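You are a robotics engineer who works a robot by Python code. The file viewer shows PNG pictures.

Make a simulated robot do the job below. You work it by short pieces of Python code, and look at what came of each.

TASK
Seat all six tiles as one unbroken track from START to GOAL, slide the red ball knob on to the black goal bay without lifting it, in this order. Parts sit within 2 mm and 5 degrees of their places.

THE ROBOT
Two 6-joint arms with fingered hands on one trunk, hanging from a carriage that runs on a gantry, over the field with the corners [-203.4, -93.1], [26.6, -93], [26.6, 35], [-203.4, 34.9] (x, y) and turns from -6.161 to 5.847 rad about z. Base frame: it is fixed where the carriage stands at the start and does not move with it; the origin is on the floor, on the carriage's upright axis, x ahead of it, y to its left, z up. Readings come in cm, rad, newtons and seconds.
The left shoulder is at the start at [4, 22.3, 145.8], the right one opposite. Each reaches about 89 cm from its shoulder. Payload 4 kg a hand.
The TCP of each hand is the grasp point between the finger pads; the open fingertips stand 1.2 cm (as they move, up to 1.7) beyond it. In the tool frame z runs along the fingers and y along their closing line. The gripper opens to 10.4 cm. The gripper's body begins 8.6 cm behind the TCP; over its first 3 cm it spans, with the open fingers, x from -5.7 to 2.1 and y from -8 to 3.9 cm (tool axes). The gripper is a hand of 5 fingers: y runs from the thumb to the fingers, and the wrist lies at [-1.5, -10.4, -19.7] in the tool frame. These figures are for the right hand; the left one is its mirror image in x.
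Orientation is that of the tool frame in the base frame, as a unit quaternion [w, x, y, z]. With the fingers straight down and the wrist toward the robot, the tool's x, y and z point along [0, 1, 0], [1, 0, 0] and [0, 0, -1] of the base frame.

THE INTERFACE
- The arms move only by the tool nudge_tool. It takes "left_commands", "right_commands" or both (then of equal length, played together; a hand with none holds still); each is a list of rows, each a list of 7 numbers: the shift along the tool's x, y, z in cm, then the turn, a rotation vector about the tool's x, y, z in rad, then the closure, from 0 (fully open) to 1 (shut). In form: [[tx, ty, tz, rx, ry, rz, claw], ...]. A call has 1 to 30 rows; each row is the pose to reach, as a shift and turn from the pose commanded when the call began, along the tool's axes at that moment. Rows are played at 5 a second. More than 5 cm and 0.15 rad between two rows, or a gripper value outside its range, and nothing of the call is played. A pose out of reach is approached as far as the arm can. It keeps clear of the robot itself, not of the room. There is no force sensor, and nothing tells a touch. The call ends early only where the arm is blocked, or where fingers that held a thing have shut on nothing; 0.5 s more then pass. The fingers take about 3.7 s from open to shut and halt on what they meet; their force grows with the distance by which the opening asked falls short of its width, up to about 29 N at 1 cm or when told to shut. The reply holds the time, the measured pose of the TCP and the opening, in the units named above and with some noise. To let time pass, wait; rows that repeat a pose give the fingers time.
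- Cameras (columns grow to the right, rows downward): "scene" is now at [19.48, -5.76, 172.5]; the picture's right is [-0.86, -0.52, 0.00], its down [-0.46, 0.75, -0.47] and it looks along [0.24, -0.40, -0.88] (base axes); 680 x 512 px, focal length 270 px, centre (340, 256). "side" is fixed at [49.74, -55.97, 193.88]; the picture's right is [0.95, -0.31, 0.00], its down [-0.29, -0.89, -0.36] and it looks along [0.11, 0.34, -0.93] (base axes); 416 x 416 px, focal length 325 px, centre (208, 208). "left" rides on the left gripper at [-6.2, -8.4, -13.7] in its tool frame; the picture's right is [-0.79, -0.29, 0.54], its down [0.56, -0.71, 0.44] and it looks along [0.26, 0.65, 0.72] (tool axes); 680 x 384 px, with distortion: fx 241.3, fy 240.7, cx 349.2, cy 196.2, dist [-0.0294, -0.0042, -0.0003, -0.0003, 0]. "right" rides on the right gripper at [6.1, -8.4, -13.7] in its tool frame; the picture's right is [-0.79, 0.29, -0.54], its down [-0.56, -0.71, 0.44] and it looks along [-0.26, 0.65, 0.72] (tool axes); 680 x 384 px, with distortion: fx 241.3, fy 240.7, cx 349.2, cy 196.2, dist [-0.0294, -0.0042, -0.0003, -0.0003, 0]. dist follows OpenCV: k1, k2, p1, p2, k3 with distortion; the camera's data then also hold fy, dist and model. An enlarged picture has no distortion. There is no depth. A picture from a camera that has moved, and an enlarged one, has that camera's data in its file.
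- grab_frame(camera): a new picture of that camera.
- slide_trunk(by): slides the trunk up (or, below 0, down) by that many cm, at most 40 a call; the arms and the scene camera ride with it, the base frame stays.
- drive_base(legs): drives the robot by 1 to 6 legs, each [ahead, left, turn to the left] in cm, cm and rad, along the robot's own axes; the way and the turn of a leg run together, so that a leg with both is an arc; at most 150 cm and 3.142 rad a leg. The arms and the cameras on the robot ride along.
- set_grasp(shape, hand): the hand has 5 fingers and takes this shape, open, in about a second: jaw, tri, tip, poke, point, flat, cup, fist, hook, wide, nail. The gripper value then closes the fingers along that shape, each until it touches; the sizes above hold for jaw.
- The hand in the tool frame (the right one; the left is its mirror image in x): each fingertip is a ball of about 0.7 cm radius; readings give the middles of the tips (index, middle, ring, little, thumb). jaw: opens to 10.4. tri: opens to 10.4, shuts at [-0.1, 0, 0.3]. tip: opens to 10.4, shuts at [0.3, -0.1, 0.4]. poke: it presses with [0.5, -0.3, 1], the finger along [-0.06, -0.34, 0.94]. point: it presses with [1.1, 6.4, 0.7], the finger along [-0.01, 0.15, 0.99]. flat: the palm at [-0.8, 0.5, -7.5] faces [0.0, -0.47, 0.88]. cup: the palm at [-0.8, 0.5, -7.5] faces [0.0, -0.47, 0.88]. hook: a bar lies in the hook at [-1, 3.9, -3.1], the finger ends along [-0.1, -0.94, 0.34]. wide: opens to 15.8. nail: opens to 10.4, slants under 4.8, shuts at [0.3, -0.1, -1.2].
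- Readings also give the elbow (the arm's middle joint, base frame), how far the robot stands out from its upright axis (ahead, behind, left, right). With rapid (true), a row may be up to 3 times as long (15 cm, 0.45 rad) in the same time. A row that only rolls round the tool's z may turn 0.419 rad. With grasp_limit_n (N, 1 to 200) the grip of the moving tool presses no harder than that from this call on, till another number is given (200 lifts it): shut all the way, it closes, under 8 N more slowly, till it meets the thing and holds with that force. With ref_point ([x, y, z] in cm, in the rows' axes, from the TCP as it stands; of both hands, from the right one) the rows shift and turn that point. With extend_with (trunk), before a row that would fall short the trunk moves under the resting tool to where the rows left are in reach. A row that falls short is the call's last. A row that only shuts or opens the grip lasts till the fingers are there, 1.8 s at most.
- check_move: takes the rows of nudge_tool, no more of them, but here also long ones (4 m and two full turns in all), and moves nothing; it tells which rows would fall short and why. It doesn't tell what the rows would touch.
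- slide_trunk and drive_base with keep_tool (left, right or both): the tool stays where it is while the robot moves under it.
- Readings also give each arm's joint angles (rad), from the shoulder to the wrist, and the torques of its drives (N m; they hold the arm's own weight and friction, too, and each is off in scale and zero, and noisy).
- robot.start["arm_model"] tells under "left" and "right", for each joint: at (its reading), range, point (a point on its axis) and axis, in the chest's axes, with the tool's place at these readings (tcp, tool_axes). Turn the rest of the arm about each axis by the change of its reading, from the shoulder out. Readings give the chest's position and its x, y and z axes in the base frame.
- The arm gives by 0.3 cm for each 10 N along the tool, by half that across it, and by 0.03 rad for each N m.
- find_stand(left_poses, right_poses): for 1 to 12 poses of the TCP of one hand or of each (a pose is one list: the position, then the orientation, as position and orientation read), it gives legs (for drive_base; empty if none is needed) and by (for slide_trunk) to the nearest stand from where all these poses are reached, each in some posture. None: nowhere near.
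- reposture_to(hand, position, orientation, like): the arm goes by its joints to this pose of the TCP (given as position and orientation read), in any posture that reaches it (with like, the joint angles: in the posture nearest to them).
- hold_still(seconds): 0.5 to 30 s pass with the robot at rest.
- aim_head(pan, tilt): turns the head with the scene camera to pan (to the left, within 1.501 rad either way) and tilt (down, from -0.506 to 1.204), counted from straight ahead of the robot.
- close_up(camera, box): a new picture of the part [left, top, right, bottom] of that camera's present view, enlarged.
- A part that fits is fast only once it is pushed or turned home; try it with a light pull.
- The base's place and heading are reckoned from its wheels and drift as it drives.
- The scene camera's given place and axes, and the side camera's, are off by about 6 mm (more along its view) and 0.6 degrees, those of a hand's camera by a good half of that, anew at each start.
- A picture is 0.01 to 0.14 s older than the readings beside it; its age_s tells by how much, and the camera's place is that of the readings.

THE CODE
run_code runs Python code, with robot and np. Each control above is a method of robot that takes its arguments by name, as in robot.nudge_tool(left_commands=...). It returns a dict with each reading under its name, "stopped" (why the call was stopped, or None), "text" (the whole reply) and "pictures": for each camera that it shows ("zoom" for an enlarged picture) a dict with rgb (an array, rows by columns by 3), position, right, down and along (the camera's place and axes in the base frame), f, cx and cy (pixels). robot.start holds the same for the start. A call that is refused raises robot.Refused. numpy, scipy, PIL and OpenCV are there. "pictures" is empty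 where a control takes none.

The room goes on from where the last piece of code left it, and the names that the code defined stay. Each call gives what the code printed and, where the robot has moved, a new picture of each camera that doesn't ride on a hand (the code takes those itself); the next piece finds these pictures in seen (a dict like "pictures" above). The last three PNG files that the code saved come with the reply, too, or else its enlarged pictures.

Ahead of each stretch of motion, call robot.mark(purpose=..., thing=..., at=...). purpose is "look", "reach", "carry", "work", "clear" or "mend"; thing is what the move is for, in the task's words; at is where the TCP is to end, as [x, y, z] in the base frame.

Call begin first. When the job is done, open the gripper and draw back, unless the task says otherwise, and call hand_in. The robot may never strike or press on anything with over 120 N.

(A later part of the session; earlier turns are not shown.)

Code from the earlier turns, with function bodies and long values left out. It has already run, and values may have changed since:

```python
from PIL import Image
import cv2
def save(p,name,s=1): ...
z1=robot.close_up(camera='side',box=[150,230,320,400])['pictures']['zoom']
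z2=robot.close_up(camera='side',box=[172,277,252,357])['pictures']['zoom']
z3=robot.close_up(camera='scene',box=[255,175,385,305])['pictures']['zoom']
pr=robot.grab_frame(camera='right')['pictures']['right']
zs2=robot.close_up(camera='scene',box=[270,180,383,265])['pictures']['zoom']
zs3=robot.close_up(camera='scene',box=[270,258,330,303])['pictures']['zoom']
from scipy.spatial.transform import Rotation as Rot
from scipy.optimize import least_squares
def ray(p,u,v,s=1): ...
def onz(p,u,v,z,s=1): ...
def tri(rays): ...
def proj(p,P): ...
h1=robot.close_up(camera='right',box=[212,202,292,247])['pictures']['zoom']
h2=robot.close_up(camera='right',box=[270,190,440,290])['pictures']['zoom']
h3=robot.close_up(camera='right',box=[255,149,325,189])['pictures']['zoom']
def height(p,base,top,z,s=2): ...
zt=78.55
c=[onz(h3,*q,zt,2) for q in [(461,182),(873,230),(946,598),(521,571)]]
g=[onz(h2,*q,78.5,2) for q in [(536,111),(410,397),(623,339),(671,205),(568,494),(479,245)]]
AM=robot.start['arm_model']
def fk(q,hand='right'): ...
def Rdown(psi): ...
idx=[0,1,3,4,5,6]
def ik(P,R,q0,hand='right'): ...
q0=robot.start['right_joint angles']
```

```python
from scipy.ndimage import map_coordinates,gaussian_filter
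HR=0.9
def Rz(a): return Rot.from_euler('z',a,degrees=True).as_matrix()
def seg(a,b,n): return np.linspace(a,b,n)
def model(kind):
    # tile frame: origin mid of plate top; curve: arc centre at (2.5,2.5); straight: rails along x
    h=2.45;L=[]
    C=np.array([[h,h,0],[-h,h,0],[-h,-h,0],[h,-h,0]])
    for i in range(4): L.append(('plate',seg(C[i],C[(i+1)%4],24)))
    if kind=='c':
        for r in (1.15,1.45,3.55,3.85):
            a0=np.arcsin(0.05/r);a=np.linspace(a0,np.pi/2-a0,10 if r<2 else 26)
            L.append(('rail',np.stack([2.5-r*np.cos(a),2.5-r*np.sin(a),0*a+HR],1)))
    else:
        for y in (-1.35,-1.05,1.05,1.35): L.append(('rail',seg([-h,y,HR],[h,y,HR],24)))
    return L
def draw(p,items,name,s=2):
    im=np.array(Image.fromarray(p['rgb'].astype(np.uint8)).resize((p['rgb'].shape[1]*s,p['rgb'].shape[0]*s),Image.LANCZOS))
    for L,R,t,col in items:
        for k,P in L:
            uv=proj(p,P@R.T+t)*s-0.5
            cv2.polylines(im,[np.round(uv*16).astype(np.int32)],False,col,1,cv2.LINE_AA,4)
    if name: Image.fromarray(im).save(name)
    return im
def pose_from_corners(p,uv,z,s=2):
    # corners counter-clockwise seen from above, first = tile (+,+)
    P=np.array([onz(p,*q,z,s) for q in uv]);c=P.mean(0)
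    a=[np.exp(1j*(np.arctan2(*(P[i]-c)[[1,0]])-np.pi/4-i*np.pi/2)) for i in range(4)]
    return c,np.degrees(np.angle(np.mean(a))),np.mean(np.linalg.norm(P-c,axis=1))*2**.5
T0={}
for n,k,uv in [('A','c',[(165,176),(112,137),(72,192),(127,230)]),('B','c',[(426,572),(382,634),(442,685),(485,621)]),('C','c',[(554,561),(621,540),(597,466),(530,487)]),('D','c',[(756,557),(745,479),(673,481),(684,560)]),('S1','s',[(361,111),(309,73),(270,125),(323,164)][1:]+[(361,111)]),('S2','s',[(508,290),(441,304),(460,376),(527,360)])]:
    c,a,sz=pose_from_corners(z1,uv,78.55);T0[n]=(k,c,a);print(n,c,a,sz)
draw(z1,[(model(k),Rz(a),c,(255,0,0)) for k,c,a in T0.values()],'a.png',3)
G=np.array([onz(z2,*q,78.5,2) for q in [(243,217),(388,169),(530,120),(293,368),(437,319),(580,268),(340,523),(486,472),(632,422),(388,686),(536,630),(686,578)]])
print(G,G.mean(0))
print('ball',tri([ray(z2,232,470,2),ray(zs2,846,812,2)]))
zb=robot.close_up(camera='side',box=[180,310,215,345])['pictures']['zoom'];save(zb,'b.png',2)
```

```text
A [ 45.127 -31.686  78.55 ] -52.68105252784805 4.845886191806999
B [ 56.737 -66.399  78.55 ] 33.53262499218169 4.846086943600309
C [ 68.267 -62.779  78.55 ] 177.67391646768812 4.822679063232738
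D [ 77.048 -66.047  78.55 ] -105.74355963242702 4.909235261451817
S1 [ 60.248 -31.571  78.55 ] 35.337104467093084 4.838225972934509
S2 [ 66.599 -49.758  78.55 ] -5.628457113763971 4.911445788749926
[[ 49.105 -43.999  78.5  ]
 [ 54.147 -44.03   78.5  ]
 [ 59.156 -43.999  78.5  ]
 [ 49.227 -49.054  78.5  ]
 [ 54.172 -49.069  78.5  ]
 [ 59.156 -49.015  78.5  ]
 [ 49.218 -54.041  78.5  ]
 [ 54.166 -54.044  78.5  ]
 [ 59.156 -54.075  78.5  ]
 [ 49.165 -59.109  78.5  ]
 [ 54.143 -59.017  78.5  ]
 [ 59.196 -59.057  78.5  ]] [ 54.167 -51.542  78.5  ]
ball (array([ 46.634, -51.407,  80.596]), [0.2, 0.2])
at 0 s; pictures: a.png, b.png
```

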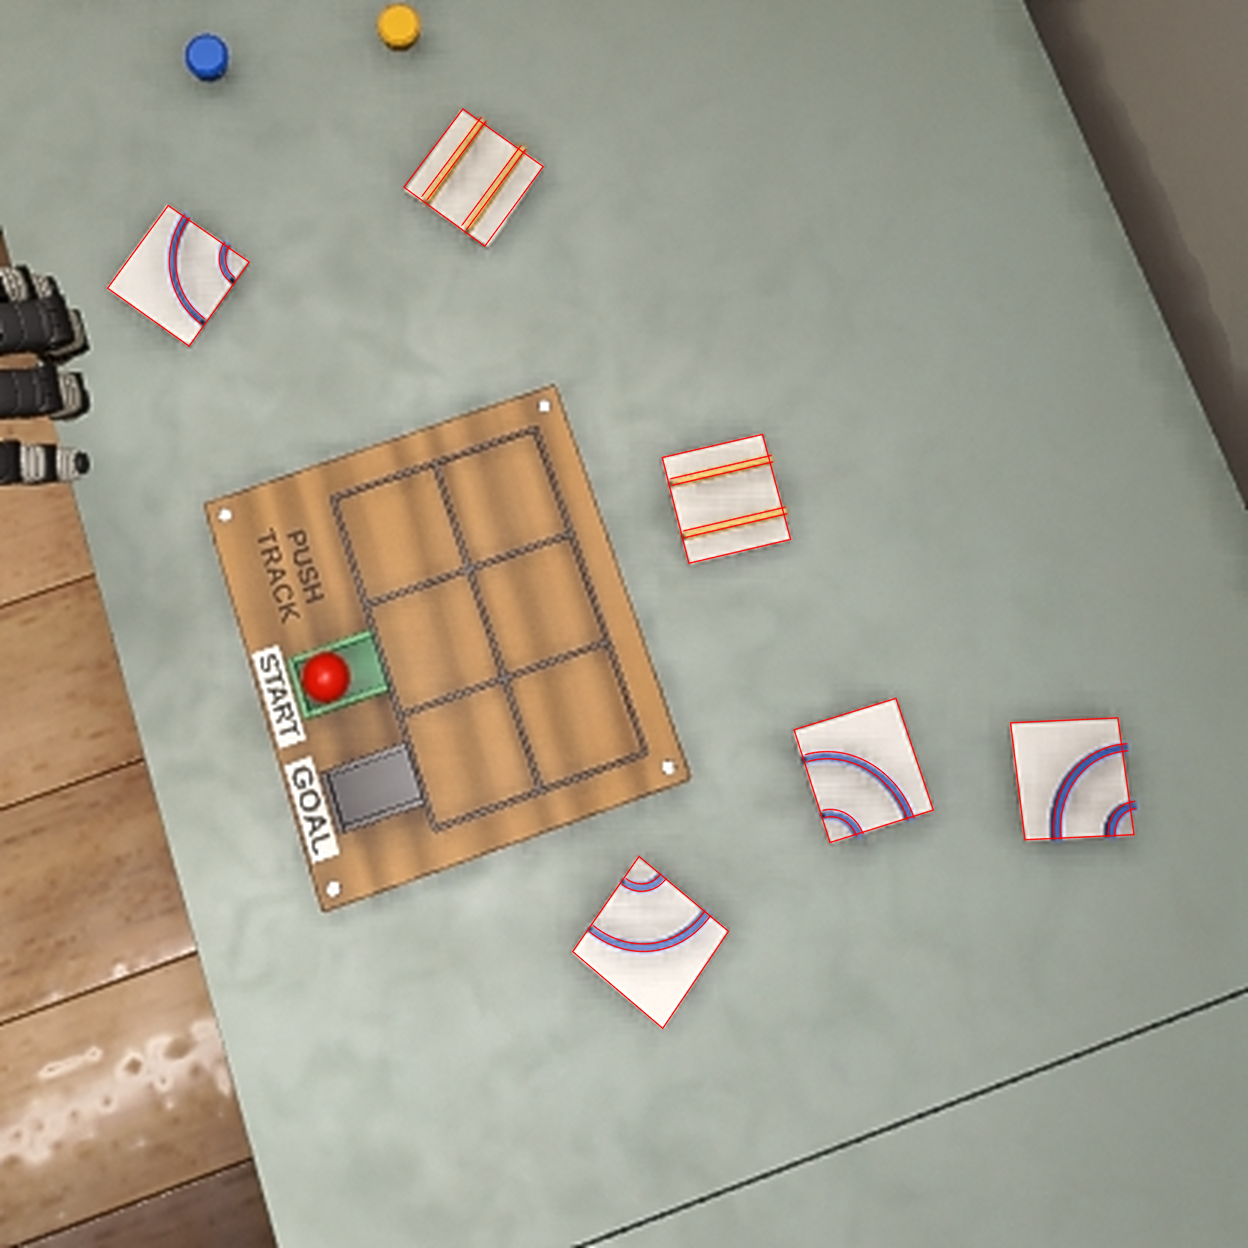

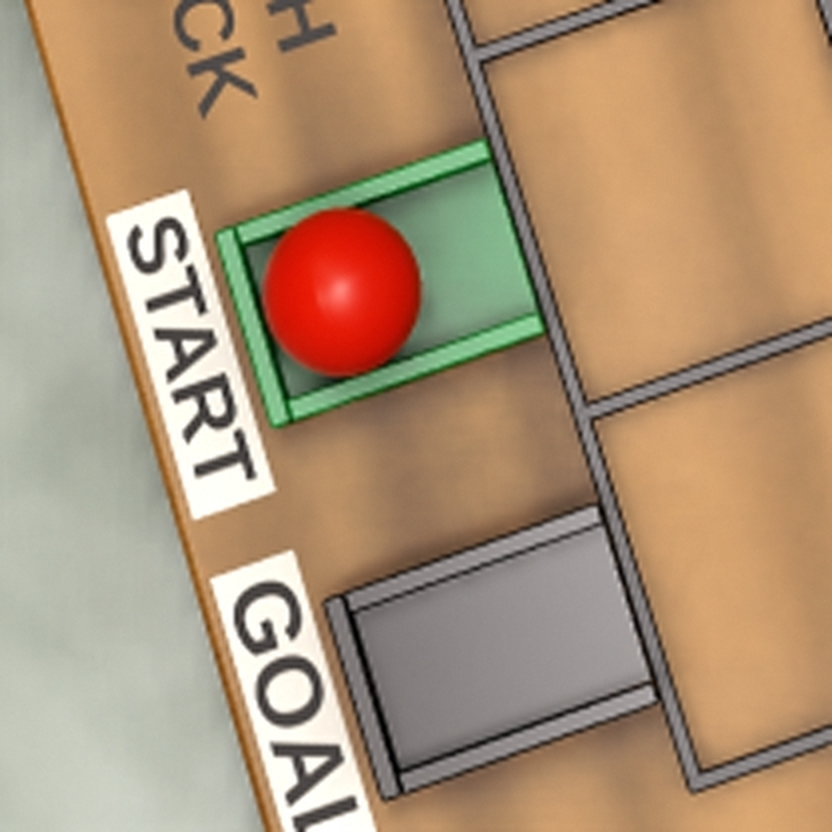

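```python
import itertools,time
GC=np.array([54.17,-51.54])
def cell(r,c): return GC+np.array([-2.5+5*r,5-5*c])
poses=[(T0['A'][1][:2],-8),(cell(0,0),-45),(T0['B'][1][:2],-101),(cell(0,1),-45),(T0['C'][1][:2],43),(cell(1,2),-45),(T0['D'][1][:2],-61),(cell(1,0),-135),(T0['S1'][1][:2],-55),(cell(1,1),0),(T0['S2'][1][:2],-96),(cell(0,2),-90),(np.array([46.6,-51.5]),-30),(np.array([46.6,-56.5]),-30)]
m=AM['right'];AX=np.array(m['axis']);PT=np.array(m['point']);AT=np.array(m['at']);RG=np.array(m['range'])
def rod(a,t):
    K=np.array([[0,-a[2],a[1]],[a[2],0,-a[0]],[-a[1],a[0],0]]);return np.eye(3)+np.sin(t)*K+(1-np.cos(t))*K@K
def fkJ(q):
    R=np.eye(3);t=np.zeros(3);ax=[];pt=[]
    for i in idx:
        a=AX[i]/np.linalg.norm(AX[i]);ax.append(R@a);pt.append(R@PT[i]+t)
        Ri=rod(a,q[i]-AT[i]);t=t+R@(PT[i]-Ri@PT[i]);R=R@Ri
    p=R@np.array(m['tcp'])+t;ax=np.array(ax);pt=np.array(pt)
    return p,R@np.array(m['tool_axes']).T,np.vstack([np.cross(ax,p-pt).T/30,ax.T]),pt
def ikf(P,R,q):
    q=np.array(q,float)
    for it in range(40):
        p,r,J,pt=fkJ(q);e=np.r_[(P-p)/30,cv2.Rodrigues(R@r.T)[0].ravel()]
        if np.linalg.norm(e)<1e-3:break
        d=np.linalg.solve(J.T@J+1e-3*np.eye(6),J.T@e);d*=min(1,0.4/abs(d).max());q[idx]+=d
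    mg=min((q-RG[:,0])[idx].min(),(RG[:,1]-q)[idx].min())
    return q,np.linalg.norm(e),mg,np.linalg.svd(J)[1][-1]
qs=np.array([0.1,0.2,0,1.7,0,-1.3,0])
def evalstand(bx,by,h,cz,verbose=False):
    worst=9
    for P,psi in poses:
        for z in (79.7,87):
            Pc=Rz(-h)@(np.r_[P,z]-[bx,by,cz]);q,e,mg,sv=ikf(Pc,Rdown(psi-h),qs)
            if verbose: print(P,psi,z,q,round(mg,2),round(sv,2))
            if e>2e-3: return -1
            worst=min(worst,mg,sv*1.5)
            if worst<0 and not verbose:return worst
    return worst
t=time.time();res=[]
for bx,by,h,cz in itertools.product((0,8,16,24),(0,-10,-20,-30),(0,-20),(122,128,134,140)):
    res.append((evalstand(bx,by,h,cz),bx,by,h,cz))
res.sort(reverse=True);print(time.time()-t)
for r in res[:20]:print(r)
evalstand(*res[0][1:],True)
```

```text
0.5019865036010742
(np.float64(-0.00030135695746291713), 8, -10, 0, 122)
(np.float64(-0.0061771152447681055), 16, -10, 0, 128)
(np.float64(-0.017690683468153945), 8, -10, 0, 128)
(np.float64(-0.02801343432999487), 24, -10, -20, 140)
(np.float64(-0.02859656882151479), 0, -10, -20, 140)
(np.float64(-0.030205105316237102), 24, 0, 0, 122)
(np.float64(-0.03045881601865713), 16, -10, 0, 134)
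(np.float64(-0.03371212055835837), 24, -10, 0, 140)
(np.float64(-0.051931537847535236), 8, -10, -20, 140)
(np.float64(-0.05601151302637991), 16, -10, -20, 140)
(np.float64(-0.06850111572054418), 24, 0, 0, 128)
(np.float64(-0.075405811511644), 8, -20, 0, 140)
(np.float64(-0.07871919502515345), 24, -10, 0, 128)
(np.float64(-0.0831602085688038), 0, -20, 0, 134)
(np.float64(-0.10279505600439037), 0, -20, 0, 140)
(np.float64(-0.10293245210070484), 0, -10, -20, 134)
(np.float64(-0.11185055150022188), 24, -10, 0, 134)
(np.float64(-0.12633478904498396), 24, 0, -20, 122)
(np.float64(-0.1276147880388971), 16, -10, 0, 122)
(np.float64(-0.14549028607637027), 16, 0, 0, 122)
[ 45.127 -31.686] -8 79.7 [-0.244 -0.402  0.     2.265 -0.34  -1.326 -0.128] -0.0 0.31
[ 45.127 -31.686] -8 87 [-0.098 -0.496  0.     2.409 -0.437 -1.574 -0.251] -0.09 0.24
[ 51.67 -46.54] -45 79.7 [-0.017  0.092  0.     1.988 -0.359 -1.504  0.746] 0.49 0.39
[ 51.67 -46.54] -45 87 [ 0.091  0.11   0.     2.13  -0.343 -1.738  0.659] 0.27 0.32
[ 56.737 -66.399] -101 79.7 [ 0.424  0.409  0.     1.252 -0.278 -1.713  1.545] 0.29 0.37
[ 56.737 -66.399] -101 87 [ 0.476  0.455  0.     1.397 -0.257 -1.89   1.461] 0.12 0.37
[ 51.67 -51.54] -45 79.7 [-0.044  0.296  0.     1.974 -0.182 -1.489  0.84 ] 0.52 0.36
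[ 51.67 -51.54] -45 87 [ 0.044  0.36   0.     2.125 -0.112 -1.721  0.81 ] 0.29 0.27
[ 68.267 -62.779] 43 79.7 [ 1.01   0.564  0.     0.386  0.926 -1.31  -1.389] 0.35 0.01
at 0 s; pictures: none, as the robot has not moved
```

```python
def pm(P,psi,st,zs=(79.7,84)):
    bx,by,h,cz=st;w=9
    for z in zs:
        Pc=Rz(-h)@(np.r_[P[:2],z]-[bx,by,cz]);q0=qs.copy();q0[6]=-np.radians(psi-h)*0.8
        q,e,mg,sv=ikf(Pc,Rdown(psi-h),q0)
        if e>2e-3:return -1
        w=min(w,mg,sv*1.5)
    return w
t=time.time();res=[]
for st in itertools.product((8,12,16,20,24),(0,-5,-10,-15,-20,-25,-30),(20,10,0,-10,-20),(124,128,132,136,140)):
    v=[]
    for P,psi in poses:
        v.append(pm(P,psi,st))
        if v[-1]<-0.3:break
    if len(v)==len(poses):res.append((round(min(v),2),st,np.round(v,2)))
res.sort(key=lambda r:-r[0]);print(time.time()-t)
for r in res[:25]:print(r)
```

```text
7.120915651321411
(np.float64(-0.0), (24, -10, 0, 140), array([ 0.08,  0.49,  0.52,  0.53,  0.21,  0.56,  0.25,  0.05, -0.  ,  0.5 ,  0.44,  0.54,  0.36,  0.31]))
(np.float64(-0.01), (16, -15, 10, 140), array([ 0.03,  0.47,  0.44,  0.57,  0.2 ,  0.6 ,  0.07, -0.01,  0.08,  0.52,  0.41,  0.43,  0.44,  0.37]))
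(np.float64(-0.02), (20, -10, 10, 140), array([ 0.19,  0.54,  0.52,  0.48,  0.15,  0.56,  0.21, -0.02,  0.16,  0.39,  0.39,  0.49,  0.25,  0.17]))
(np.float64(-0.03), (24, -10, 10, 140), array([ 0.16,  0.42,  0.49,  0.35,  0.26,  0.45,  0.39, -0.03,  0.12,  0.3 ,  0.37,  0.52,  0.13,  0.06]))
(np.float64(-0.04), (20, -10, 0, 136), array([ 0.03,  0.49,  0.42,  0.52,  0.22,  0.61,  0.22, -0.04, -0.02,  0.54,  0.39,  0.41,  0.43,  0.35]))
(np.float64(-0.04), (20, -15, 10, 140), array([-0.03,  0.45,  0.43,  0.54,  0.31,  0.58,  0.35, -0.04,  0.04,  0.5 ,  0.37,  0.44,  0.32,  0.25]))
(np.float64(-0.05), (24, -5, 0, 136), array([ 0.25,  0.46,  0.5 ,  0.46,  0.13,  0.49,  0.28, -0.05,  0.09,  0.35,  0.38,  0.47,  0.19,  0.07]))
(np.float64(-0.06), (24, -10, 0, 136), array([ 0.  ,  0.43,  0.4 ,  0.46,  0.33,  0.55,  0.41, -0.06, -0.06,  0.47,  0.36,  0.42,  0.28,  0.19]))
(np.float64(-0.07), (20, -10, 20, 140), array([ 0.23,  0.33,  0.39,  0.23,  0.19,  0.27,  0.33, -0.05,  0.3 ,  0.11,  0.32,  0.41,  0.03, -0.07]))
(np.float64(-0.07), (24, -15, 10, 140), array([-0.07,  0.44,  0.44,  0.42,  0.35,  0.51,  0.48, -0.05, -0.02,  0.4 ,  0.34,  0.47,  0.21,  0.13]))
(np.float64(-0.08), (12, -20, 20, 140), array([ 0.02,  0.48,  0.37,  0.6 ,  0.27,  0.62,  0.18, -0.08,  0.16,  0.5 ,  0.33,  0.33,  0.42,  0.32]))
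(np.float64(-0.08), (16, -15, 20, 140), array([ 0.13,  0.52,  0.46,  0.44,  0.24,  0.49,  0.29, -0.08,  0.22,  0.34,  0.31,  0.4 ,  0.22,  0.12]))
(np.float64(-0.1), (20, -15, 20, 140), array([ 0.07,  0.41,  0.43,  0.33,  0.29,  0.37,  0.44, -0.1 ,  0.16,  0.25,  0.28,  0.43,  0.12,  0.03]))
(np.float64(-0.1), (24, -15, 20, 140), array([ 0.01,  0.3 ,  0.4 ,  0.22,  0.22,  0.26,  0.53, -0.1 ,  0.1 ,  0.15,  0.26,  0.39,  0.03, -0.06]))
(np.float64(-0.11), (16, -10, 10, 136), array([ 0.2 ,  0.5 ,  0.42,  0.5 ,  0.16,  0.5 ,  0.17, -0.11,  0.18,  0.37,  0.32,  0.36,  0.28,  0.14]))
(np.float64(-0.11), (16, -10, 0, 132), array([-0.01,  0.46,  0.33,  0.48,  0.19,  0.57,  0.11, -0.11, -0.02,  0.5 ,  0.33,  0.29,  0.35,  0.27]))
(np.float64(-0.11), (16, -20, 20, 140), array([-0.06,  0.44,  0.36,  0.52,  0.31,  0.58,  0.39, -0.11,  0.1 ,  0.46,  0.28,  0.34,  0.31,  0.22]))
(np.float64(-0.11), (24, -5, -10, 132), array([ 0.12,  0.4 ,  0.42,  0.44,  0.15,  0.56,  0.24, -0.04, -0.11,  0.48,  0.38,  0.39,  0.32,  0.21]))
(np.float64(-0.12), (20, -15, 0, 140), array([-0.12,  0.31,  0.47,  0.48,  0.26,  0.57,  0.14,  0.06, -0.08,  0.58,  0.34,  0.5 ,  0.48,  0.48]))
(np.float64(-0.13), (12, -25, 20, 140), array([-0.13,  0.32,  0.29,  0.48,  0.34,  0.62,  0.28, -0.09,  0.07,  0.55,  0.31,  0.3 ,  0.48,  0.42]))
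(np.float64(-0.13), (16, -15, 10, 136), array([-0.06,  0.48,  0.32,  0.5 ,  0.32,  0.56,  0.32, -0.13,  0.04,  0.49,  0.29,  0.31,  0.38,  0.28]))
(np.float64(-0.13), (20, -5, -10, 128), array([ 0.05,  0.37,  0.34,  0.41,  0.06,  0.55,  0.1 , -0.1 , -0.13,  0.46,  0.34,  0.29,  0.29,  0.16]))
(np.float64(-0.13), (20, -20, 20, 140), array([-0.13,  0.39,  0.38,  0.41,  0.25,  0.46,  0.5 , -0.12,  0.04,  0.35,  0.25,  0.37,  0.21,  0.12]))
(np.float64(-0.14), (20, -10, 10, 136), array([ 0.14,  0.44,  0.43,  0.41,  0.28,  0.43,  0.38, -0.14,  0.13,  0.26,  0.28,  0.38,  0.14, -0.03]))
(np.float64(-0.14), (24, -10, 20, 140), array([ 0.13,  0.22,  0.34,  0.13,  0.26,  0.15,  0.44, -0.04,  0.25,  0.04,  0.31,  0.29, -0.06, -0.14]))
at 0 s; pictures: none, as the robot has not moved
```

```python
for off in (0,12):
    poses[6]=(T0['D'][1][:2],-61+off);poses[7]=(cell(1,0),-135+off)
    res=[]
    for st in itertools.product((16,18,20,22,24,26),(-6,-8,-10,-12,-14,-16,-18),(15,10,5,0),(138,140,142,144,145.8)):
        v=[]
        for P,psi in poses:
            v.append(pm(P,psi,st))
            if v[-1]<-0.05:break
        if len(v)==len(poses):res.append((round(min(v),2),st,np.round(v,2)))
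    res.sort(key=lambda r:-r[0])
    for r in res[:8]:print(r)
    for r in [r for r in res if r[1][3]>145][:4]:print('H',r)
    for r in [r for r in res if r[1][2]==0][:4]:print('0',r)
pl=robot.grab_frame(camera='left')['pictures']['left'];save(pl,'a.png',2)
save(robot.start['pictures']['side'],'b.png',3)
```

```text
(np.float64(0.12), (26, -12, 15, 145.8), array([0.12, 0.38, 0.58, 0.33, 0.18, 0.41, 0.31, 0.12, 0.16, 0.15, 0.48, 0.5 , 0.17, 0.13]))
(np.float64(0.11), (22, -14, 15, 145.8), array([0.15, 0.44, 0.57, 0.44, 0.13, 0.45, 0.18, 0.11, 0.16, 0.27, 0.49, 0.61, 0.26, 0.22]))
(np.float64(0.11), (26, -14, 15, 145.8), array([0.13, 0.4 , 0.59, 0.35, 0.24, 0.42, 0.36, 0.11, 0.11, 0.18, 0.47, 0.52, 0.18, 0.14]))
(np.float64(0.1), (24, -12, 15, 145.8), array([0.13, 0.43, 0.57, 0.38, 0.1 , 0.42, 0.22, 0.12, 0.18, 0.2 , 0.49, 0.56, 0.21, 0.17]))
(np.float64(0.1), (24, -14, 15, 145.8), array([0.14, 0.43, 0.59, 0.4 , 0.2 , 0.44, 0.28, 0.1 , 0.14, 0.23, 0.47, 0.58, 0.23, 0.18]))
(np.float64(0.1), (26, -12, 10, 145.8), array([0.1 , 0.4 , 0.58, 0.39, 0.16, 0.42, 0.25, 0.14, 0.11, 0.29, 0.52, 0.6 , 0.21, 0.17]))
(np.float64(0.09), (20, -16, 15, 145.8), array([0.1 , 0.46, 0.56, 0.46, 0.15, 0.47, 0.09, 0.1 , 0.13, 0.33, 0.49, 0.58, 0.3 , 0.26]))
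(np.float64(0.09), (22, -12, 10, 144), array([0.15, 0.47, 0.56, 0.46, 0.1 , 0.49, 0.13, 0.09, 0.13, 0.37, 0.49, 0.59, 0.3 , 0.25]))
H (np.float64(0.12), (26, -12, 15, 145.8), array([0.12, 0.38, 0.58, 0.33, 0.18, 0.41, 0.31, 0.12, 0.16, 0.15, 0.48, 0.5 , 0.17, 0.13]))
H (np.float64(0.11), (22, -14, 15, 145.8), array([0.15, 0.44, 0.57, 0.44, 0.13, 0.45, 0.18, 0.11, 0.16, 0.27, 0.49, 0.61, 0.26, 0.22]))
H (np.float64(0.11), (26, -14, 15, 145.8), array([0.13, 0.4 , 0.59, 0.35, 0.24, 0.42, 0.36, 0.11, 0.11, 0.18, 0.47, 0.52, 0.18, 0.14]))
H (np.float64(0.1), (24, -12, 15, 145.8), array([0.13, 0.43, 0.57, 0.38, 0.1 , 0.42, 0.22, 0.12, 0.18, 0.2 , 0.49, 0.56, 0.21, 0.17]))
0 (np.float64(0.05), (24, -8, 0, 140), array([0.17, 0.52, 0.55, 0.53, 0.07, 0.56, 0.17, 0.05, 0.05, 0.46, 0.48, 0.55, 0.34, 0.3 ]))
0 (np.float64(0.04), (26, -8, 0, 140), array([0.17, 0.51, 0.55, 0.5 , 0.19, 0.55, 0.29, 0.05, 0.04, 0.45, 0.46, 0.56, 0.28, 0.23]))
0 (np.float64(0.03), (24, -10, 0, 142), array([0.11, 0.48, 0.58, 0.49, 0.06, 0.52, 0.09, 0.11, 0.03, 0.47, 0.44, 0.59, 0.37, 0.34]))
0 (np.float64(0.02), (22, -10, 0, 140), array([0.08, 0.49, 0.53, 0.54, 0.1 , 0.57, 0.09, 0.06, 0.02, 0.51, 0.44, 0.53, 0.42, 0.38]))
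(np.float64(0.14), (22, -12, 15, 144), array([0.19, 0.46, 0.55, 0.4 , 0.14, 0.48, 0.28, 0.15, 0.19, 0.27, 0.44, 0.58, 0.21, 0.16]))
(np.float64(0.14), (24, -14, 15, 145.8), array([0.14, 0.43, 0.59, 0.4 , 0.2 , 0.44, 0.32, 0.2 , 0.14, 0.23, 0.47, 0.58, 0.23, 0.18]))
(np.float64(0.14), (26, -10, 10, 144), array([0.14, 0.41, 0.57, 0.37, 0.17, 0.44, 0.33, 0.19, 0.14, 0.28, 0.48, 0.56, 0.19, 0.14]))
(np.float64(0.13), (20, -12, 10, 142), array([0.13, 0.51, 0.54, 0.52, 0.14, 0.54, 0.21, 0.13, 0.13, 0.42, 0.44, 0.52, 0.32, 0.26]))
(np.float64(0.13), (20, -14, 15, 144), array([0.13, 0.49, 0.57, 0.48, 0.16, 0.5 , 0.24, 0.14, 0.16, 0.34, 0.44, 0.55, 0.28, 0.23]))
(np.float64(0.13), (22, -14, 15, 145.8), array([0.15, 0.44, 0.57, 0.44, 0.13, 0.45, 0.22, 0.2 , 0.16, 0.27, 0.49, 0.61, 0.26, 0.22]))
(np.float64(0.13), (24, -10, 10, 142), array([0.18, 0.44, 0.54, 0.39, 0.2 , 0.49, 0.35, 0.13, 0.14, 0.33, 0.42, 0.57, 0.19, 0.13]))
(np.float64(0.12), (22, -10, 10, 142), array([0.2 , 0.5 , 0.54, 0.45, 0.12, 0.52, 0.26, 0.13, 0.16, 0.36, 0.44, 0.56, 0.24, 0.18]))
H (np.float64(0.14), (24, -14, 15, 145.8), array([0.14, 0.43, 0.59, 0.4 , 0.2 , 0.44, 0.32, 0.2 , 0.14, 0.23, 0.47, 0.58, 0.23, 0.18]))
H (np.float64(0.13), (22, -14, 15, 145.8), array([0.15, 0.44, 0.57, 0.44, 0.13, 0.45, 0.22, 0.2 , 0.16, 0.27, 0.49, 0.61, 0.26, 0.22]))
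H (np.float64(0.12), (26, -12, 15, 145.8), array([0.12, 0.38, 0.58, 0.33, 0.18, 0.41, 0.34, 0.21, 0.16, 0.15, 0.48, 0.5 , 0.17, 0.13]))
H (np.float64(0.11), (26, -14, 15, 145.8), array([0.13, 0.4 , 0.59, 0.35, 0.24, 0.42, 0.38, 0.2 , 0.11, 0.18, 0.47, 0.52, 0.18, 0.14]))
0 (np.float64(0.07), (26, -6, 0, 138), array([0.25, 0.5 , 0.53, 0.46, 0.18, 0.53, 0.36, 0.1 , 0.07, 0.39, 0.42, 0.53, 0.2 , 0.12]))
0 (np.float64(0.06), (24, -6, 0, 138), array([0.25, 0.52, 0.53, 0.53, 0.06, 0.57, 0.27, 0.11, 0.08, 0.44, 0.43, 0.51, 0.27, 0.2 ]))
0 (np.float64(0.05), (24, -8, 0, 140), array([0.17, 0.52, 0.55, 0.53, 0.07, 0.56, 0.23, 0.16, 0.05, 0.46, 0.48, 0.55, 0.34, 0.3 ]))
0 (np.float64(0.04), (22, -8, 0, 138), array([0.15, 0.54, 0.5 , 0.58, 0.1 , 0.6 , 0.22, 0.11, 0.04, 0.5 , 0.44, 0.48, 0.37, 0.31]))
at 0 s; pictures: a.png, b.png
```

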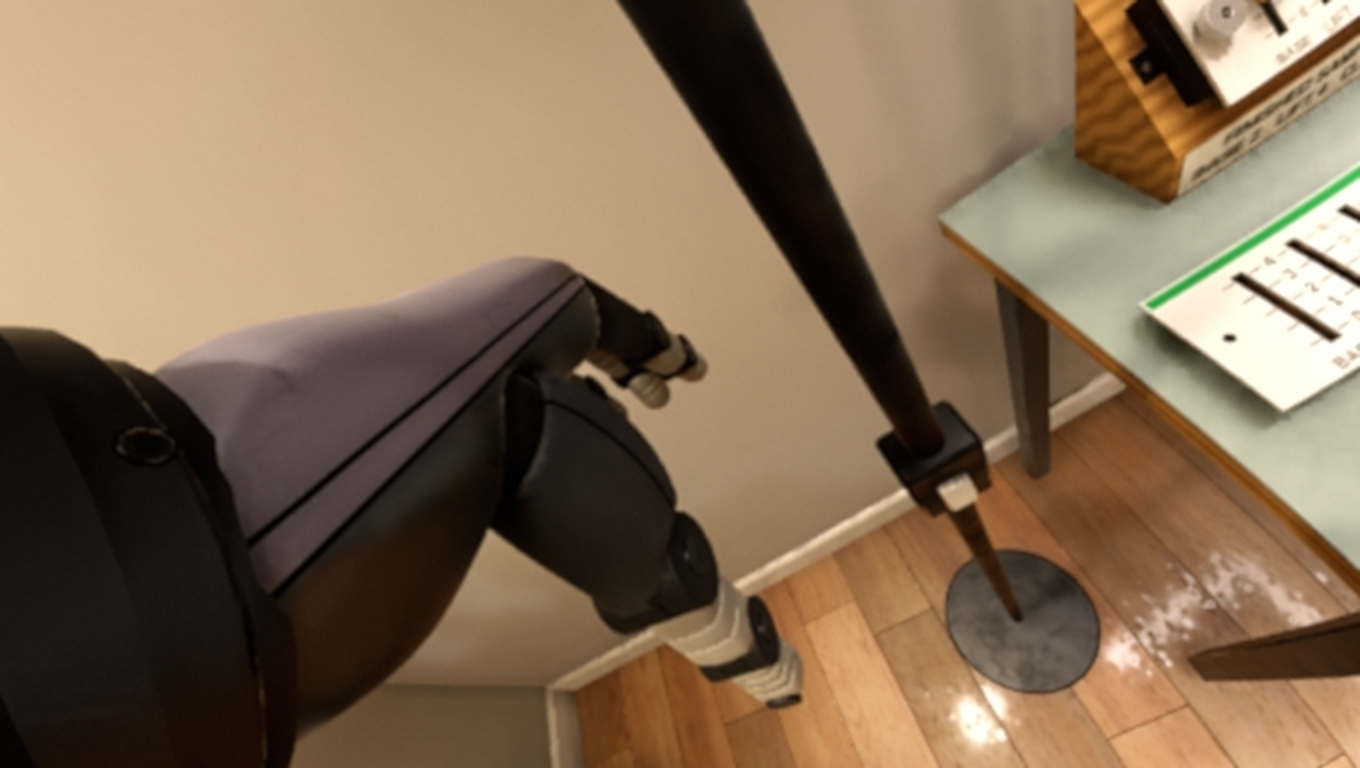

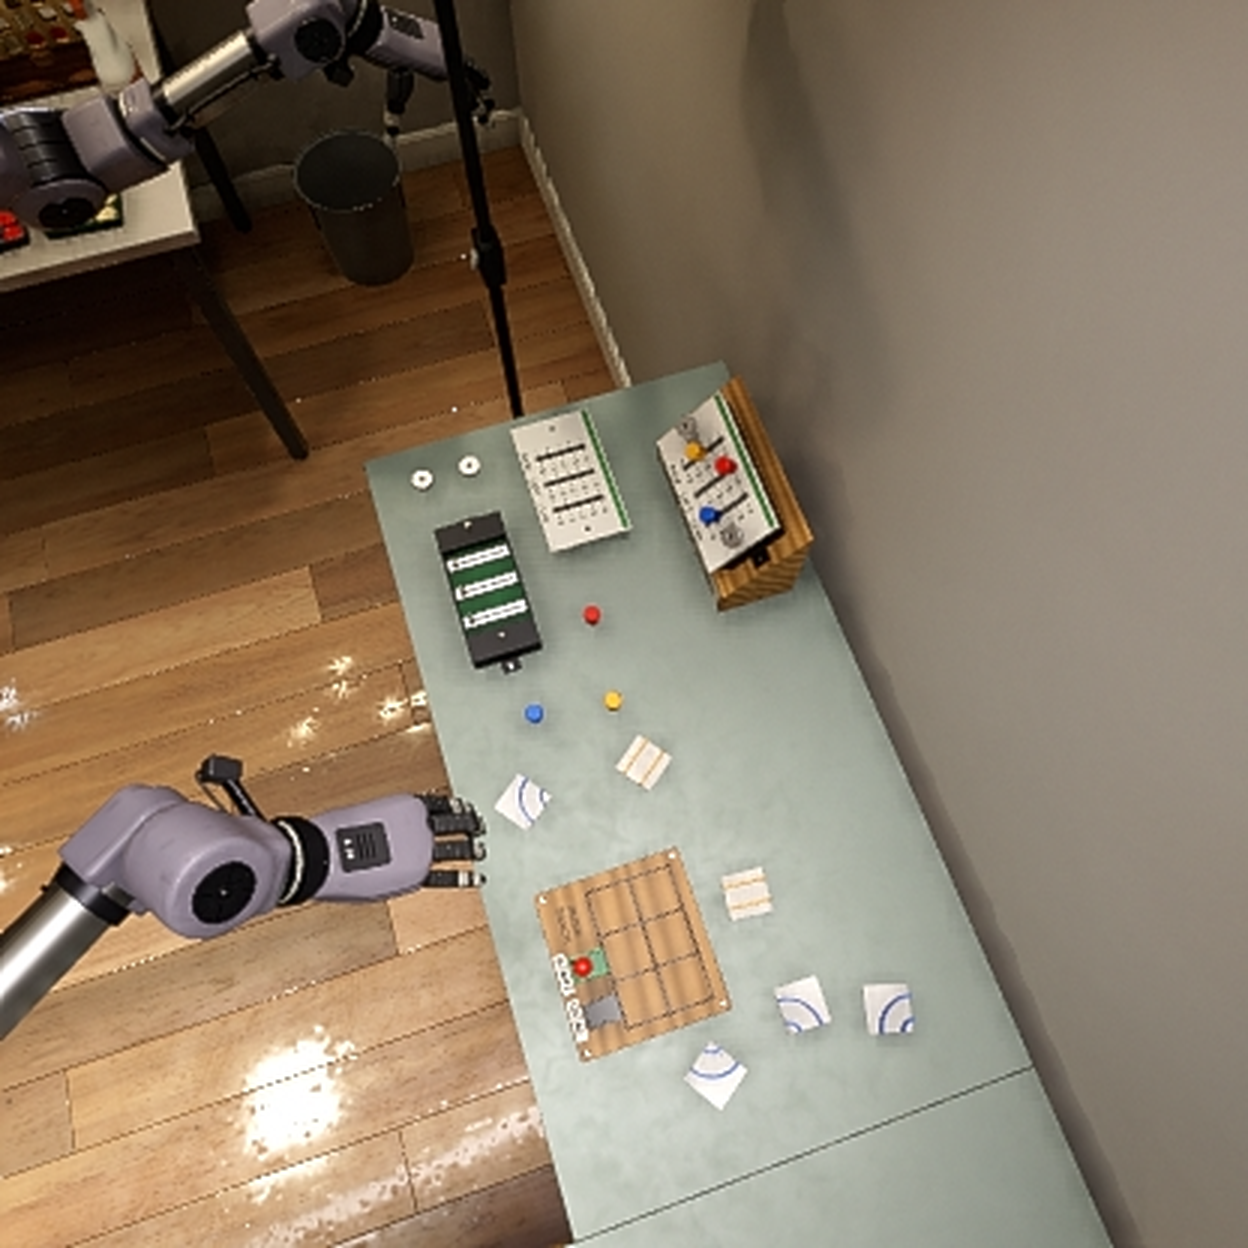

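```python
print('pole',onz(pl,1018,617,2,2),tri([ray(pl,940,460,2),ray(robot.start['pictures']['scene'],100,464),ray(robot.start['pictures']['side'],488,260,3)]))
def q2R(q): return Rot.from_quat([q[1],q[2],q[3],q[0]]).as_matrix()
def mj(n):
    s=np.arange(1,n+1)/n;return 0.5-0.5*np.cos(np.pi*s)
rows=[[0,-29*s,0,0,0,0,0] for s in mj(11)]
print(robot.check_move(left_commands=rows)['text'])
st=(22,-12,15,144)
for P,psi in poses:
    print(P,psi,[round(pm(P,psi,st,(z,)),2) for z in (79.5,82,85,88,92)])
for dz in (0,-4,-8):
    print(ik(np.array([30,42.4,-40+dz]),Rdown(0),robot.start['left_joint angles'],'left'))
```

```text
pole [61.104 35.231  2.   ] (array([61.011, 34.691, 92.92 ]), [0.13, 0.35, 0.25])
left hand would fall short: row 8, 9, 10, 11 (row 8: the arm can't take that pose from this posture; short by 2.9 cm and 0.0 rad; the last pose is in reach with the trunk moved by -50.0 cm; with extend_with the robot looks for a place from which the rows are in reach)
left fingertips at the last pose, as now bent (base frame): [[36.1, 41.4, 105.6], [36.2, 43.5, 105.5], [36.2, 45.6, 105.9], [35.8, 48.0, 107.7], [24.4, 42.5, 105.7]]
[ 45.127 -31.686] -8 [np.float64(0.18), np.float64(0.22), np.float64(0.17), np.float64(0.13), np.float64(0.05)]
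[ 51.67 -46.54] -45 [np.float64(0.47), np.float64(0.48), np.float64(0.44), np.float64(0.4), np.float64(0.36)]
[ 56.737 -66.399] -101 [np.float64(0.56), np.float64(0.57), np.float64(0.53), np.float64(0.46), np.float64(0.31)]
[ 51.67 -51.54] -45 [np.float64(0.46), np.float64(0.44), np.float64(0.38), np.float64(0.33), np.float64(0.25)]
[ 68.267 -62.779] 43 [np.float64(0.13), np.float64(0.24), np.float64(0.3), np.float64(0.32), np.float64(0.28)]
[ 56.67 -56.54] -45 [np.float64(0.47), np.float64(0.52), np.float64(0.47), np.float64(0.4), np.float64(0.28)]
[ 77.048 -66.047] -49 [np.float64(0.27), np.float64(0.39), np.float64(0.47), np.float64(0.51), np.float64(0.52)]
[ 56.67 -46.54] -123 [np.float64(0.29), np.float64(0.21), np.float64(0.12), np.float64(0.03), np.float64(-0.09)]
[ 60.248 -31.571] -55 [np.float64(0.22), np.float64(0.2), np.float64(0.18), np.float64(0.15), np.float64(0.11)]
[ 56.67 -51.54] 0 [np.float64(0.27), np.float64(0.3), np.float64(0.3), np.float64(0.26), np.float64(0.11)]
[ 66.599 -49.758] -96 [np.float64(0.58), np.float64(0.51), np.float64(0.41), np.float64(0.32), np.float64(0.2)]
[ 51.67 -56.54] -90 [np.float64(0.66), np.float64(0.62), np.float64(0.56), np.float64(0.48), np.float64(0.38)]
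[ 46.6 -51.5] -30 [np.float64(0.28), np.float64(0.26), np.float64(0.19), np.float64(0.12), np.float64(-0.0)]
[ 46.6 -56.5] -30 [np.float64(0.22), np.float64(0.22), np.float64(0.13), np.float64(0.03), np.float64(-0.17)]
(array([-0.915,  1.215,  0.   ,  2.301, -0.02 , -0.844,  1.21 ]), np.float64(3.822688556053246))
(array([-1.008,  1.272,  0.   ,  2.154, -0.155, -0.599,  1.396]), np.float64(1.530409480100179))
(array([-0.848,  0.979,  0.   ,  2.107,  0.116, -0.582,  0.881]), np.float64(2.937082029957551e-09))
at 0 s; pictures: scene, side
```

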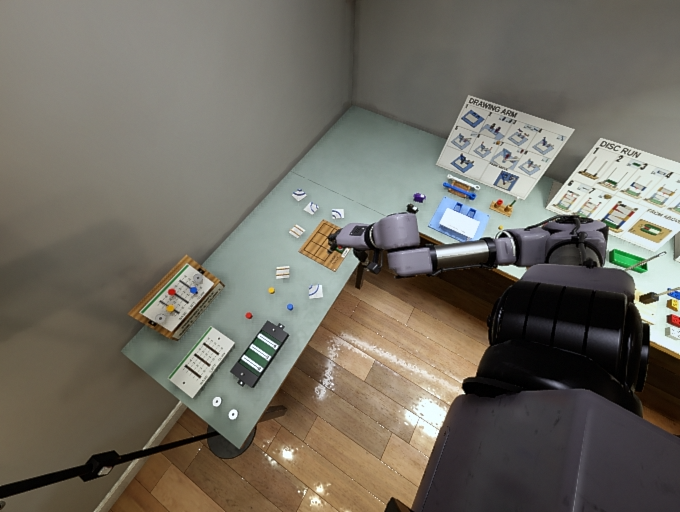

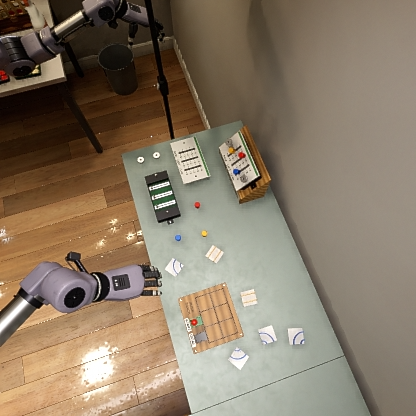

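```python
rows=[[0,-29*s,12*s,0,0,0,0] for s in mj(11)]
ck=robot.check_move(left_commands=rows)['text'];print(ck)
if 'short' not in ck.split('\n')[0] or 'no row' in ck:
    robot.mark(purpose='clear',thing='idle left hand, away from the camera pole',at=[30.3,42.4,93.9])
    r=robot.nudge_tool(left_commands=rows);print(r['stopped'],r['left_position'])
    if r['stopped'] is None:
        th=np.radians(15);d=Rz(-7.5)@np.array([22.9,-13.3,0])*(th/2)/np.sin(th/2)
        robot.mark(purpose='reach',thing='tiles',at=[66.8,-41,105.9])
        r=robot.drive_base(legs=[[d[0],d[1],th]]);print(r['stopped'])
        r=robot.set_grasp(shape='tip',hand='right');print(r['text'])
        g=robot.grab_frame(camera='right');print(g['text']);save(g['pictures']['right'],'a.png',2)
```

```text
every row is in reach
left fingertips at the last pose, as now bent (base frame): [[36.1, 41.4, 93.6], [36.2, 43.5, 93.5], [36.2, 45.6, 93.9], [35.8, 48.0, 95.7], [24.4, 42.5, 93.7]]
None [30.26, 42.35, 93.76]
None
time_s: 5.3
left_position: [42.07, 35.09, 93.77]
left_orientation: [0.0, 0.612, 0.791, 0.0]
left_width: 10.37
left_shape: jaw
left_fingertips: [[-1.06, 5.83, 0.33], [1.08, 5.83, 0.4], [3.16, 5.95, 0.0], [5.55, 5.44, -1.85], [0.05, -5.88, 0.08]]
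left_joint angles: [-0.698, 0.75, 0.0, 2.016, 0.264, -0.628, 0.522]
left_joint torques: [-0.46, 9.08, -0.21, 4.29, -0.83, 0.61, 0.08]
left_elbow: [2.22, 28.3, 124.7]
right_position: [66.81, -41.56, 105.84]
right_orientation: [0.0, 0.612, 0.791, 0.0]
right_width: 9.92
right_shape: tip
right_fingertips: [[1.1, 5.74, 0.29], [-0.94, -0.43, -4.17], [-2.58, -0.69, -4.93], [-4.14, -1.1, -5.52], [0.03, -5.85, 0.16]]
right_joint angles: [-0.63, 0.998, 0.0, 2.334, 0.307, -0.949, 0.794]
right_joint torques: [1.84, 10.19, -0.48, 3.18, -1.35, 0.48, -0.02]
right_elbow: [31.83, -64.17, 129.02]
trunk travel left (down, up): [-71.1, 8.9]
robot x, y, heading: [23.43, -13.37, 0.252]
stands out: [41.9, 17.3, 53.5, 59.4]
chest position: [23.15, -13.56, 145.77]
chest axes: [[0.9684, 0.2492, 0.0], [-0.2492, 0.9684, 0.0], [0.0, 0.0, 1.0]]
head pan, tilt: [-1.028, 1.079]
taken
at 5 s; pictures: scene, side, a.png
```

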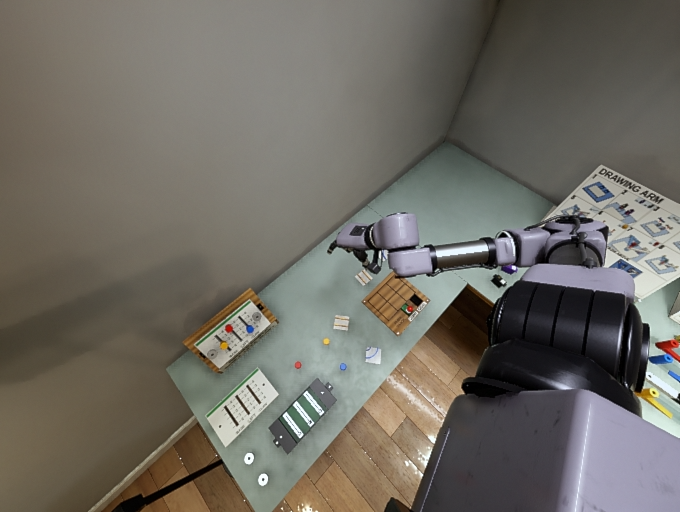

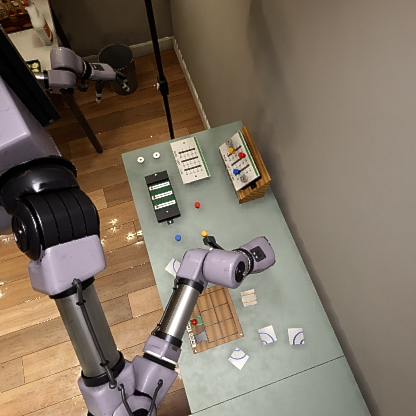

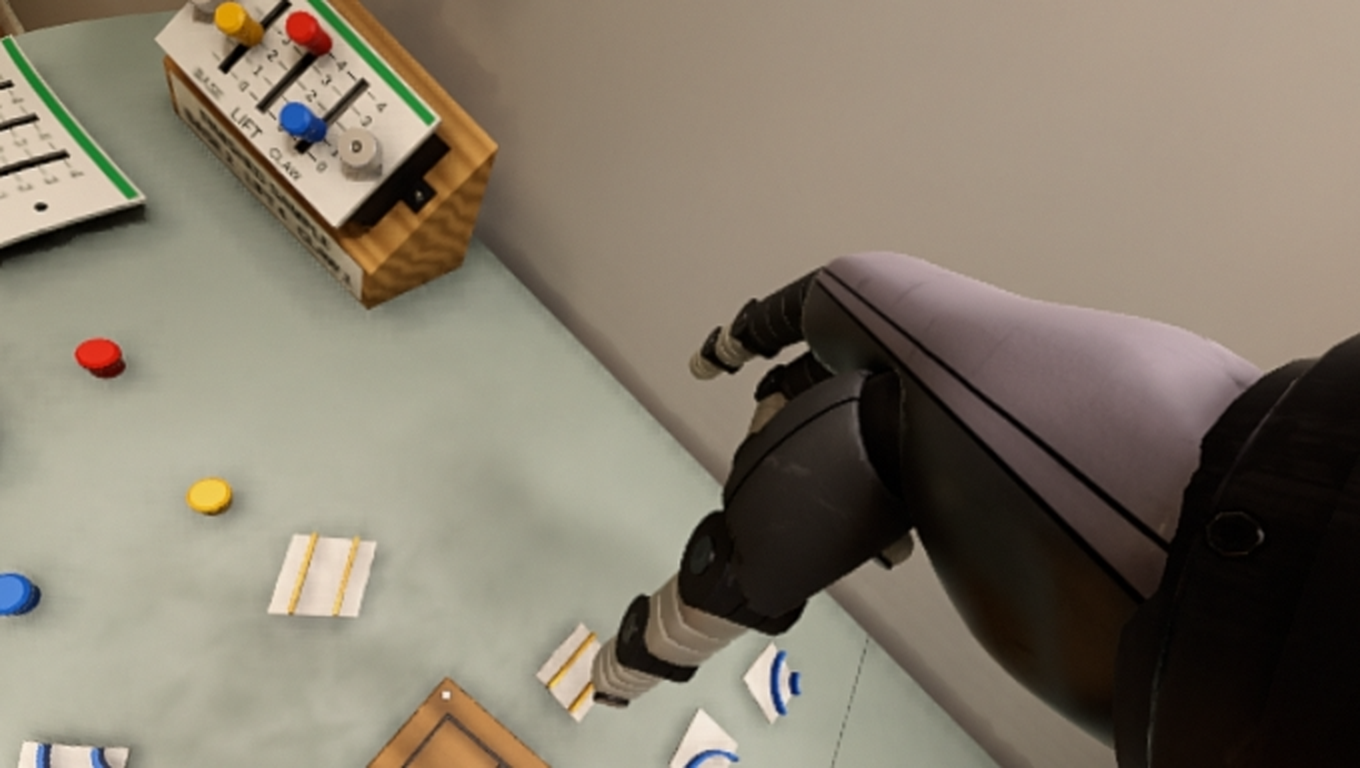

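```python
LAST=r
def handcam():
    return robot.grab_frame(camera='right')['pictures']['right']
def zoom_at(cam,full,P,minw=None,pad=1.15):
    uv=proj(full,P);H,W=full['rgb'].shape[:2]
    c=(uv.min(0)+uv.max(0))/2;w,h=(uv.max(0)-uv.min(0))*pad
    w=max(w,h*W/H,minw or W/6);w=min(w,W);h=w*H/W
    l=np.clip(c[0]-w/2,0,W-w);t=np.clip(c[1]-h/2,0,H-h)
    return robot.close_up(camera=cam,box=[int(l),int(t),int(l+w),int(t+h)])['pictures']['zoom']
def boxpts(c,rx,ry=None,h=1):
    ry=ry or rx
    return np.array([[c[0]+a*rx,c[1]+b*ry,c[2]+z] for a in(-1,1) for b in(-1,1) for z in (0,h)])
def tilepts(R,t): return boxpts([0,0,0],2.7)@R.T+t
# edge samples: point, tangent, outward face normal (0 if always seen), kind id
def samples(kind,hr=None,h=2.45,rr=(1.15,1.45,3.55,3.85)):
    hr=hr or HR;S=[]
    for i in range(4):
        R=Rz(90*i)
        for s in np.linspace(-2.25,2.25,26): S.append(np.r_[R@[h,s,0],R@[0,1,0],0,0,0,0])
    for j,r in enumerate(rr):
        sg=-1 if j%2==0 else 1
        if kind=='c':
            for a in np.linspace(0.2/r,np.pi/2-0.2/r,9 if j<2 else 24):
                n=-np.array([np.cos(a),np.sin(a),0]);p=np.array([2.5,2.5,0])+r*n;t=[-n[1],n[0],0]
                S.append(np.r_[p+[0,0,hr],t,0,0,0,1]);S.append(np.r_[p,t,sg*n,2])
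        else:
            for x in np.linspace(-2.2,2.2,16):
                p=np.array([x,r-2.5,0]);S.append(np.r_[p+[0,0,hr],1,0,0,0,0,0,1]);S.append(np.r_[p,1,0,0,0,sg,0,2])
    return np.array(S)
def predict(p,S,R,t):
    P=S[:,:3]@R.T+t;uv=proj(p,P);tg=proj(p,P+0.01*S[:,3:6]@R.T)-uv;tg/=np.linalg.norm(tg,axis=1)[:,None]
    n=np.stack([-tg[:,1],tg[:,0]],1);v=np.array(p['position'])-P;v/=np.linalg.norm(v,axis=1)[:,None]
    N=S[:,6:9]@R.T;ok=(~S[:,6:9].any(1))|((N*v).sum(1)>0.12)
    H,W=p['rgb'].shape[:2];ok&=(uv[:,0]>4)&(uv[:,0]<W-4)&(uv[:,1]>4)&(uv[:,1]<H-4)
    return uv,n,ok
def grads(p,sig):
    im=p['rgb'].astype(float)
    return gaussian_filter(im,(sig,sig,0),order=(0,1,0)),gaussian_filter(im,(sig,sig,0),order=(1,0,0))
def gval(G,uv,n,order=1):
    o=0
    for c in range(3):
        co=[uv[...,1]-0.5,uv[...,0]-0.5]
        o=o+(map_coordinates(G[0][...,c],co,order=order)*n[...,0]+map_coordinates(G[1][...,c],co,order=order)*n[...,1])**2
    return np.sqrt(o)
def find_edges(p,S,R,t,w,G,shift=(0,0)):
    uv,n,ok=predict(p,S,R,t);uv=uv+shift;d=np.arange(-w,w+.01,0.25)
    g=gval(G,uv[:,None]+d[None,:,None]*n[:,None],n[:,None]+0*d[None,:,None])
    pk=np.zeros_like(g,bool);pk[:,1:-1]=(g[:,1:-1]>=g[:,:-2])&(g[:,1:-1]>=g[:,2:])
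    sc=np.sqrt(g)*pk*np.exp(-0.5*(d/(0.8*w))**2);k=sc.argmax(1);i=np.arange(len(k))
    ok&=(g[i,k]>5)&pk[i,k];e=uv+d[k][:,None]*n
    a,b,c=[gval(G,e+s*n,n) for s in(-1,0,1)];e=e+np.clip(0.5*(a-c)/np.minimum(a-2*b+c,-1e-6),-.6,.6)[:,None]*n
    return e,n,ok
def fit(p,S,R,t,dof='planar',search=20):
    R=np.array(R);t=np.array(t,float);shift=np.zeros(2)
    if search:
        G=grads(p,2.0);uv,n,ok=predict(p,S,R,t);g=np.arange(-search,search+1,2.);sh=np.array([(a,b) for a in g for b in g])
        sc=np.sqrt(gval(G,uv[ok][None]+sh[:,None],n[ok][None]+0*sh[:,None],0)).sum(1);shift=sh[sc.argmax()]
    G=grads(p,0.9)
    for w in (6,4,3,2,2):
        e,n,ok=find_edges(p,S,R,t,w,G,shift);shift=np.zeros(2)
        def mk(x):
            if dof=='planar':return Rz(np.degrees(x[2]))@R,t+[x[0],x[1],0]
            if dof=='4':return Rz(np.degrees(x[3]))@R,t+x[:3]
            return Rot.from_rotvec(x[3:]).as_matrix()@R,t+x[:3]
        def f(x):
            r_,t_=mk(x);return ((proj(p,S[ok,:3]@r_.T+t_)-e[ok])*n[ok]).sum(1)
        x0=np.zeros({'planar':3,'4':4}.get(dof,6))
        if w==6:x0=least_squares(f,x0,loss='soft_l1').x
        s=least_squares(f,x0,loss='cauchy',f_scale=w/4);R,t=mk(s.x)
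    return dict(R=R,t=t,yaw=np.degrees(np.arctan2(R[1,0],R[0,0])),rms=float(np.median(abs(s.fun))*1.48),n=int(ok.sum()),e=e,nn=n,ok=ok,p=p,S=S)
def show(fs,name,s=2):
    fs=fs if isinstance(fs,list) else [fs];p=fs[0]['p'];im=draw(p,[],None,s)
    for F in fs:
        uv,n,ok=predict(p,F['S'],F['R'],F['t'])
        for q,o,o2 in zip(uv,ok,F['ok']):
            if o:cv2.circle(im,tuple(np.round((q*s-.5)*16).astype(int)),20,(255,0,0) if o2 else (255,0,255),-1,cv2.LINE_AA,4)
    Image.fromarray(im).save(name)
def pf(n,F): print(n,F['t'],'yaw %.2f'%F['yaw'],'n',F['R'][:,2],'rms %.2f'%F['rms'],F['n'])
SC=samples('c');SS=samples('s');SM={'c':SC,'s':SS}
full=handcam();OBS=[]
for n in ('S1','S2','D'):
    k,c,a=T0[n];z=zoom_at('right',full,tilepts(Rz(a),c),pad=1.5);F=fit(z,SM[k],Rz(a),c,search=40);pf(n,F);OBS.append((n,F))
    if n=='S1':show(F,'a.png');pf(' 6',fit(z,SM[k],F['R'],F['t'],'6',0))
    if n=='D':show(F,'c.png')
sc=seen['scene'];zB=zoom_at('scene',sc,boxpts([52,-51.5,78.5],9));save(zB,'b.png',2)
for n in ('S1','A','S2'):
    k,c,a=T0[n];z=zoom_at('scene',sc,tilepts(Rz(a),c),minw=60);F=fit(z,SM[k],Rz(a),c,search=40);pf('scene '+n,F)
print({k:v for k,v in full.items() if k!='rgb'})
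```

```text
S1 [ 60.294 -32.065  78.55 ] yaw 37.17 n [0. 0. 1.] rms 0.57 164
 6 [ 60.303 -32.062  78.491] yaw 37.04 n [-0.013  0.022  1.   ] rms 0.33 166
S2 [ 66.547 -50.148  78.55 ] yaw -5.38 n [0. 0. 1.] rms 0.57 153
D [ 76.931 -66.396  78.55 ] yaw -105.79 n [0. 0. 1.] rms 0.50 131
scene S1 [ 60.297 -31.445  78.55 ] yaw 36.96 n [0. 0. 1.] rms 0.77 200
scene A [ 45.191 -31.361  78.55 ] yaw -52.74 n [0. 0. 1.] rms 0.40 171
scene S2 [ 66.502 -49.544  78.55 ] yaw -5.53 n [0. 0. 1.] rms 0.69 194
{'position': array([ 57.19, -37.7 , 119.52]), 'right': array([ 0.477, -0.692,  0.542]), 'down': array([-0.544, -0.717, -0.436]), 'along': array([ 0.691, -0.087, -0.718]), 'f': 241.3, 'cx': 349.2, 'cy': 196.2, 'fy': 240.7, 'dist': array([-0.029, -0.004, -0.   , -0.   ,  0.   ]), 'model': 'radial', 'age_s': 0.051}
at 5 s; pictures: a.png, c.png, b.png
```

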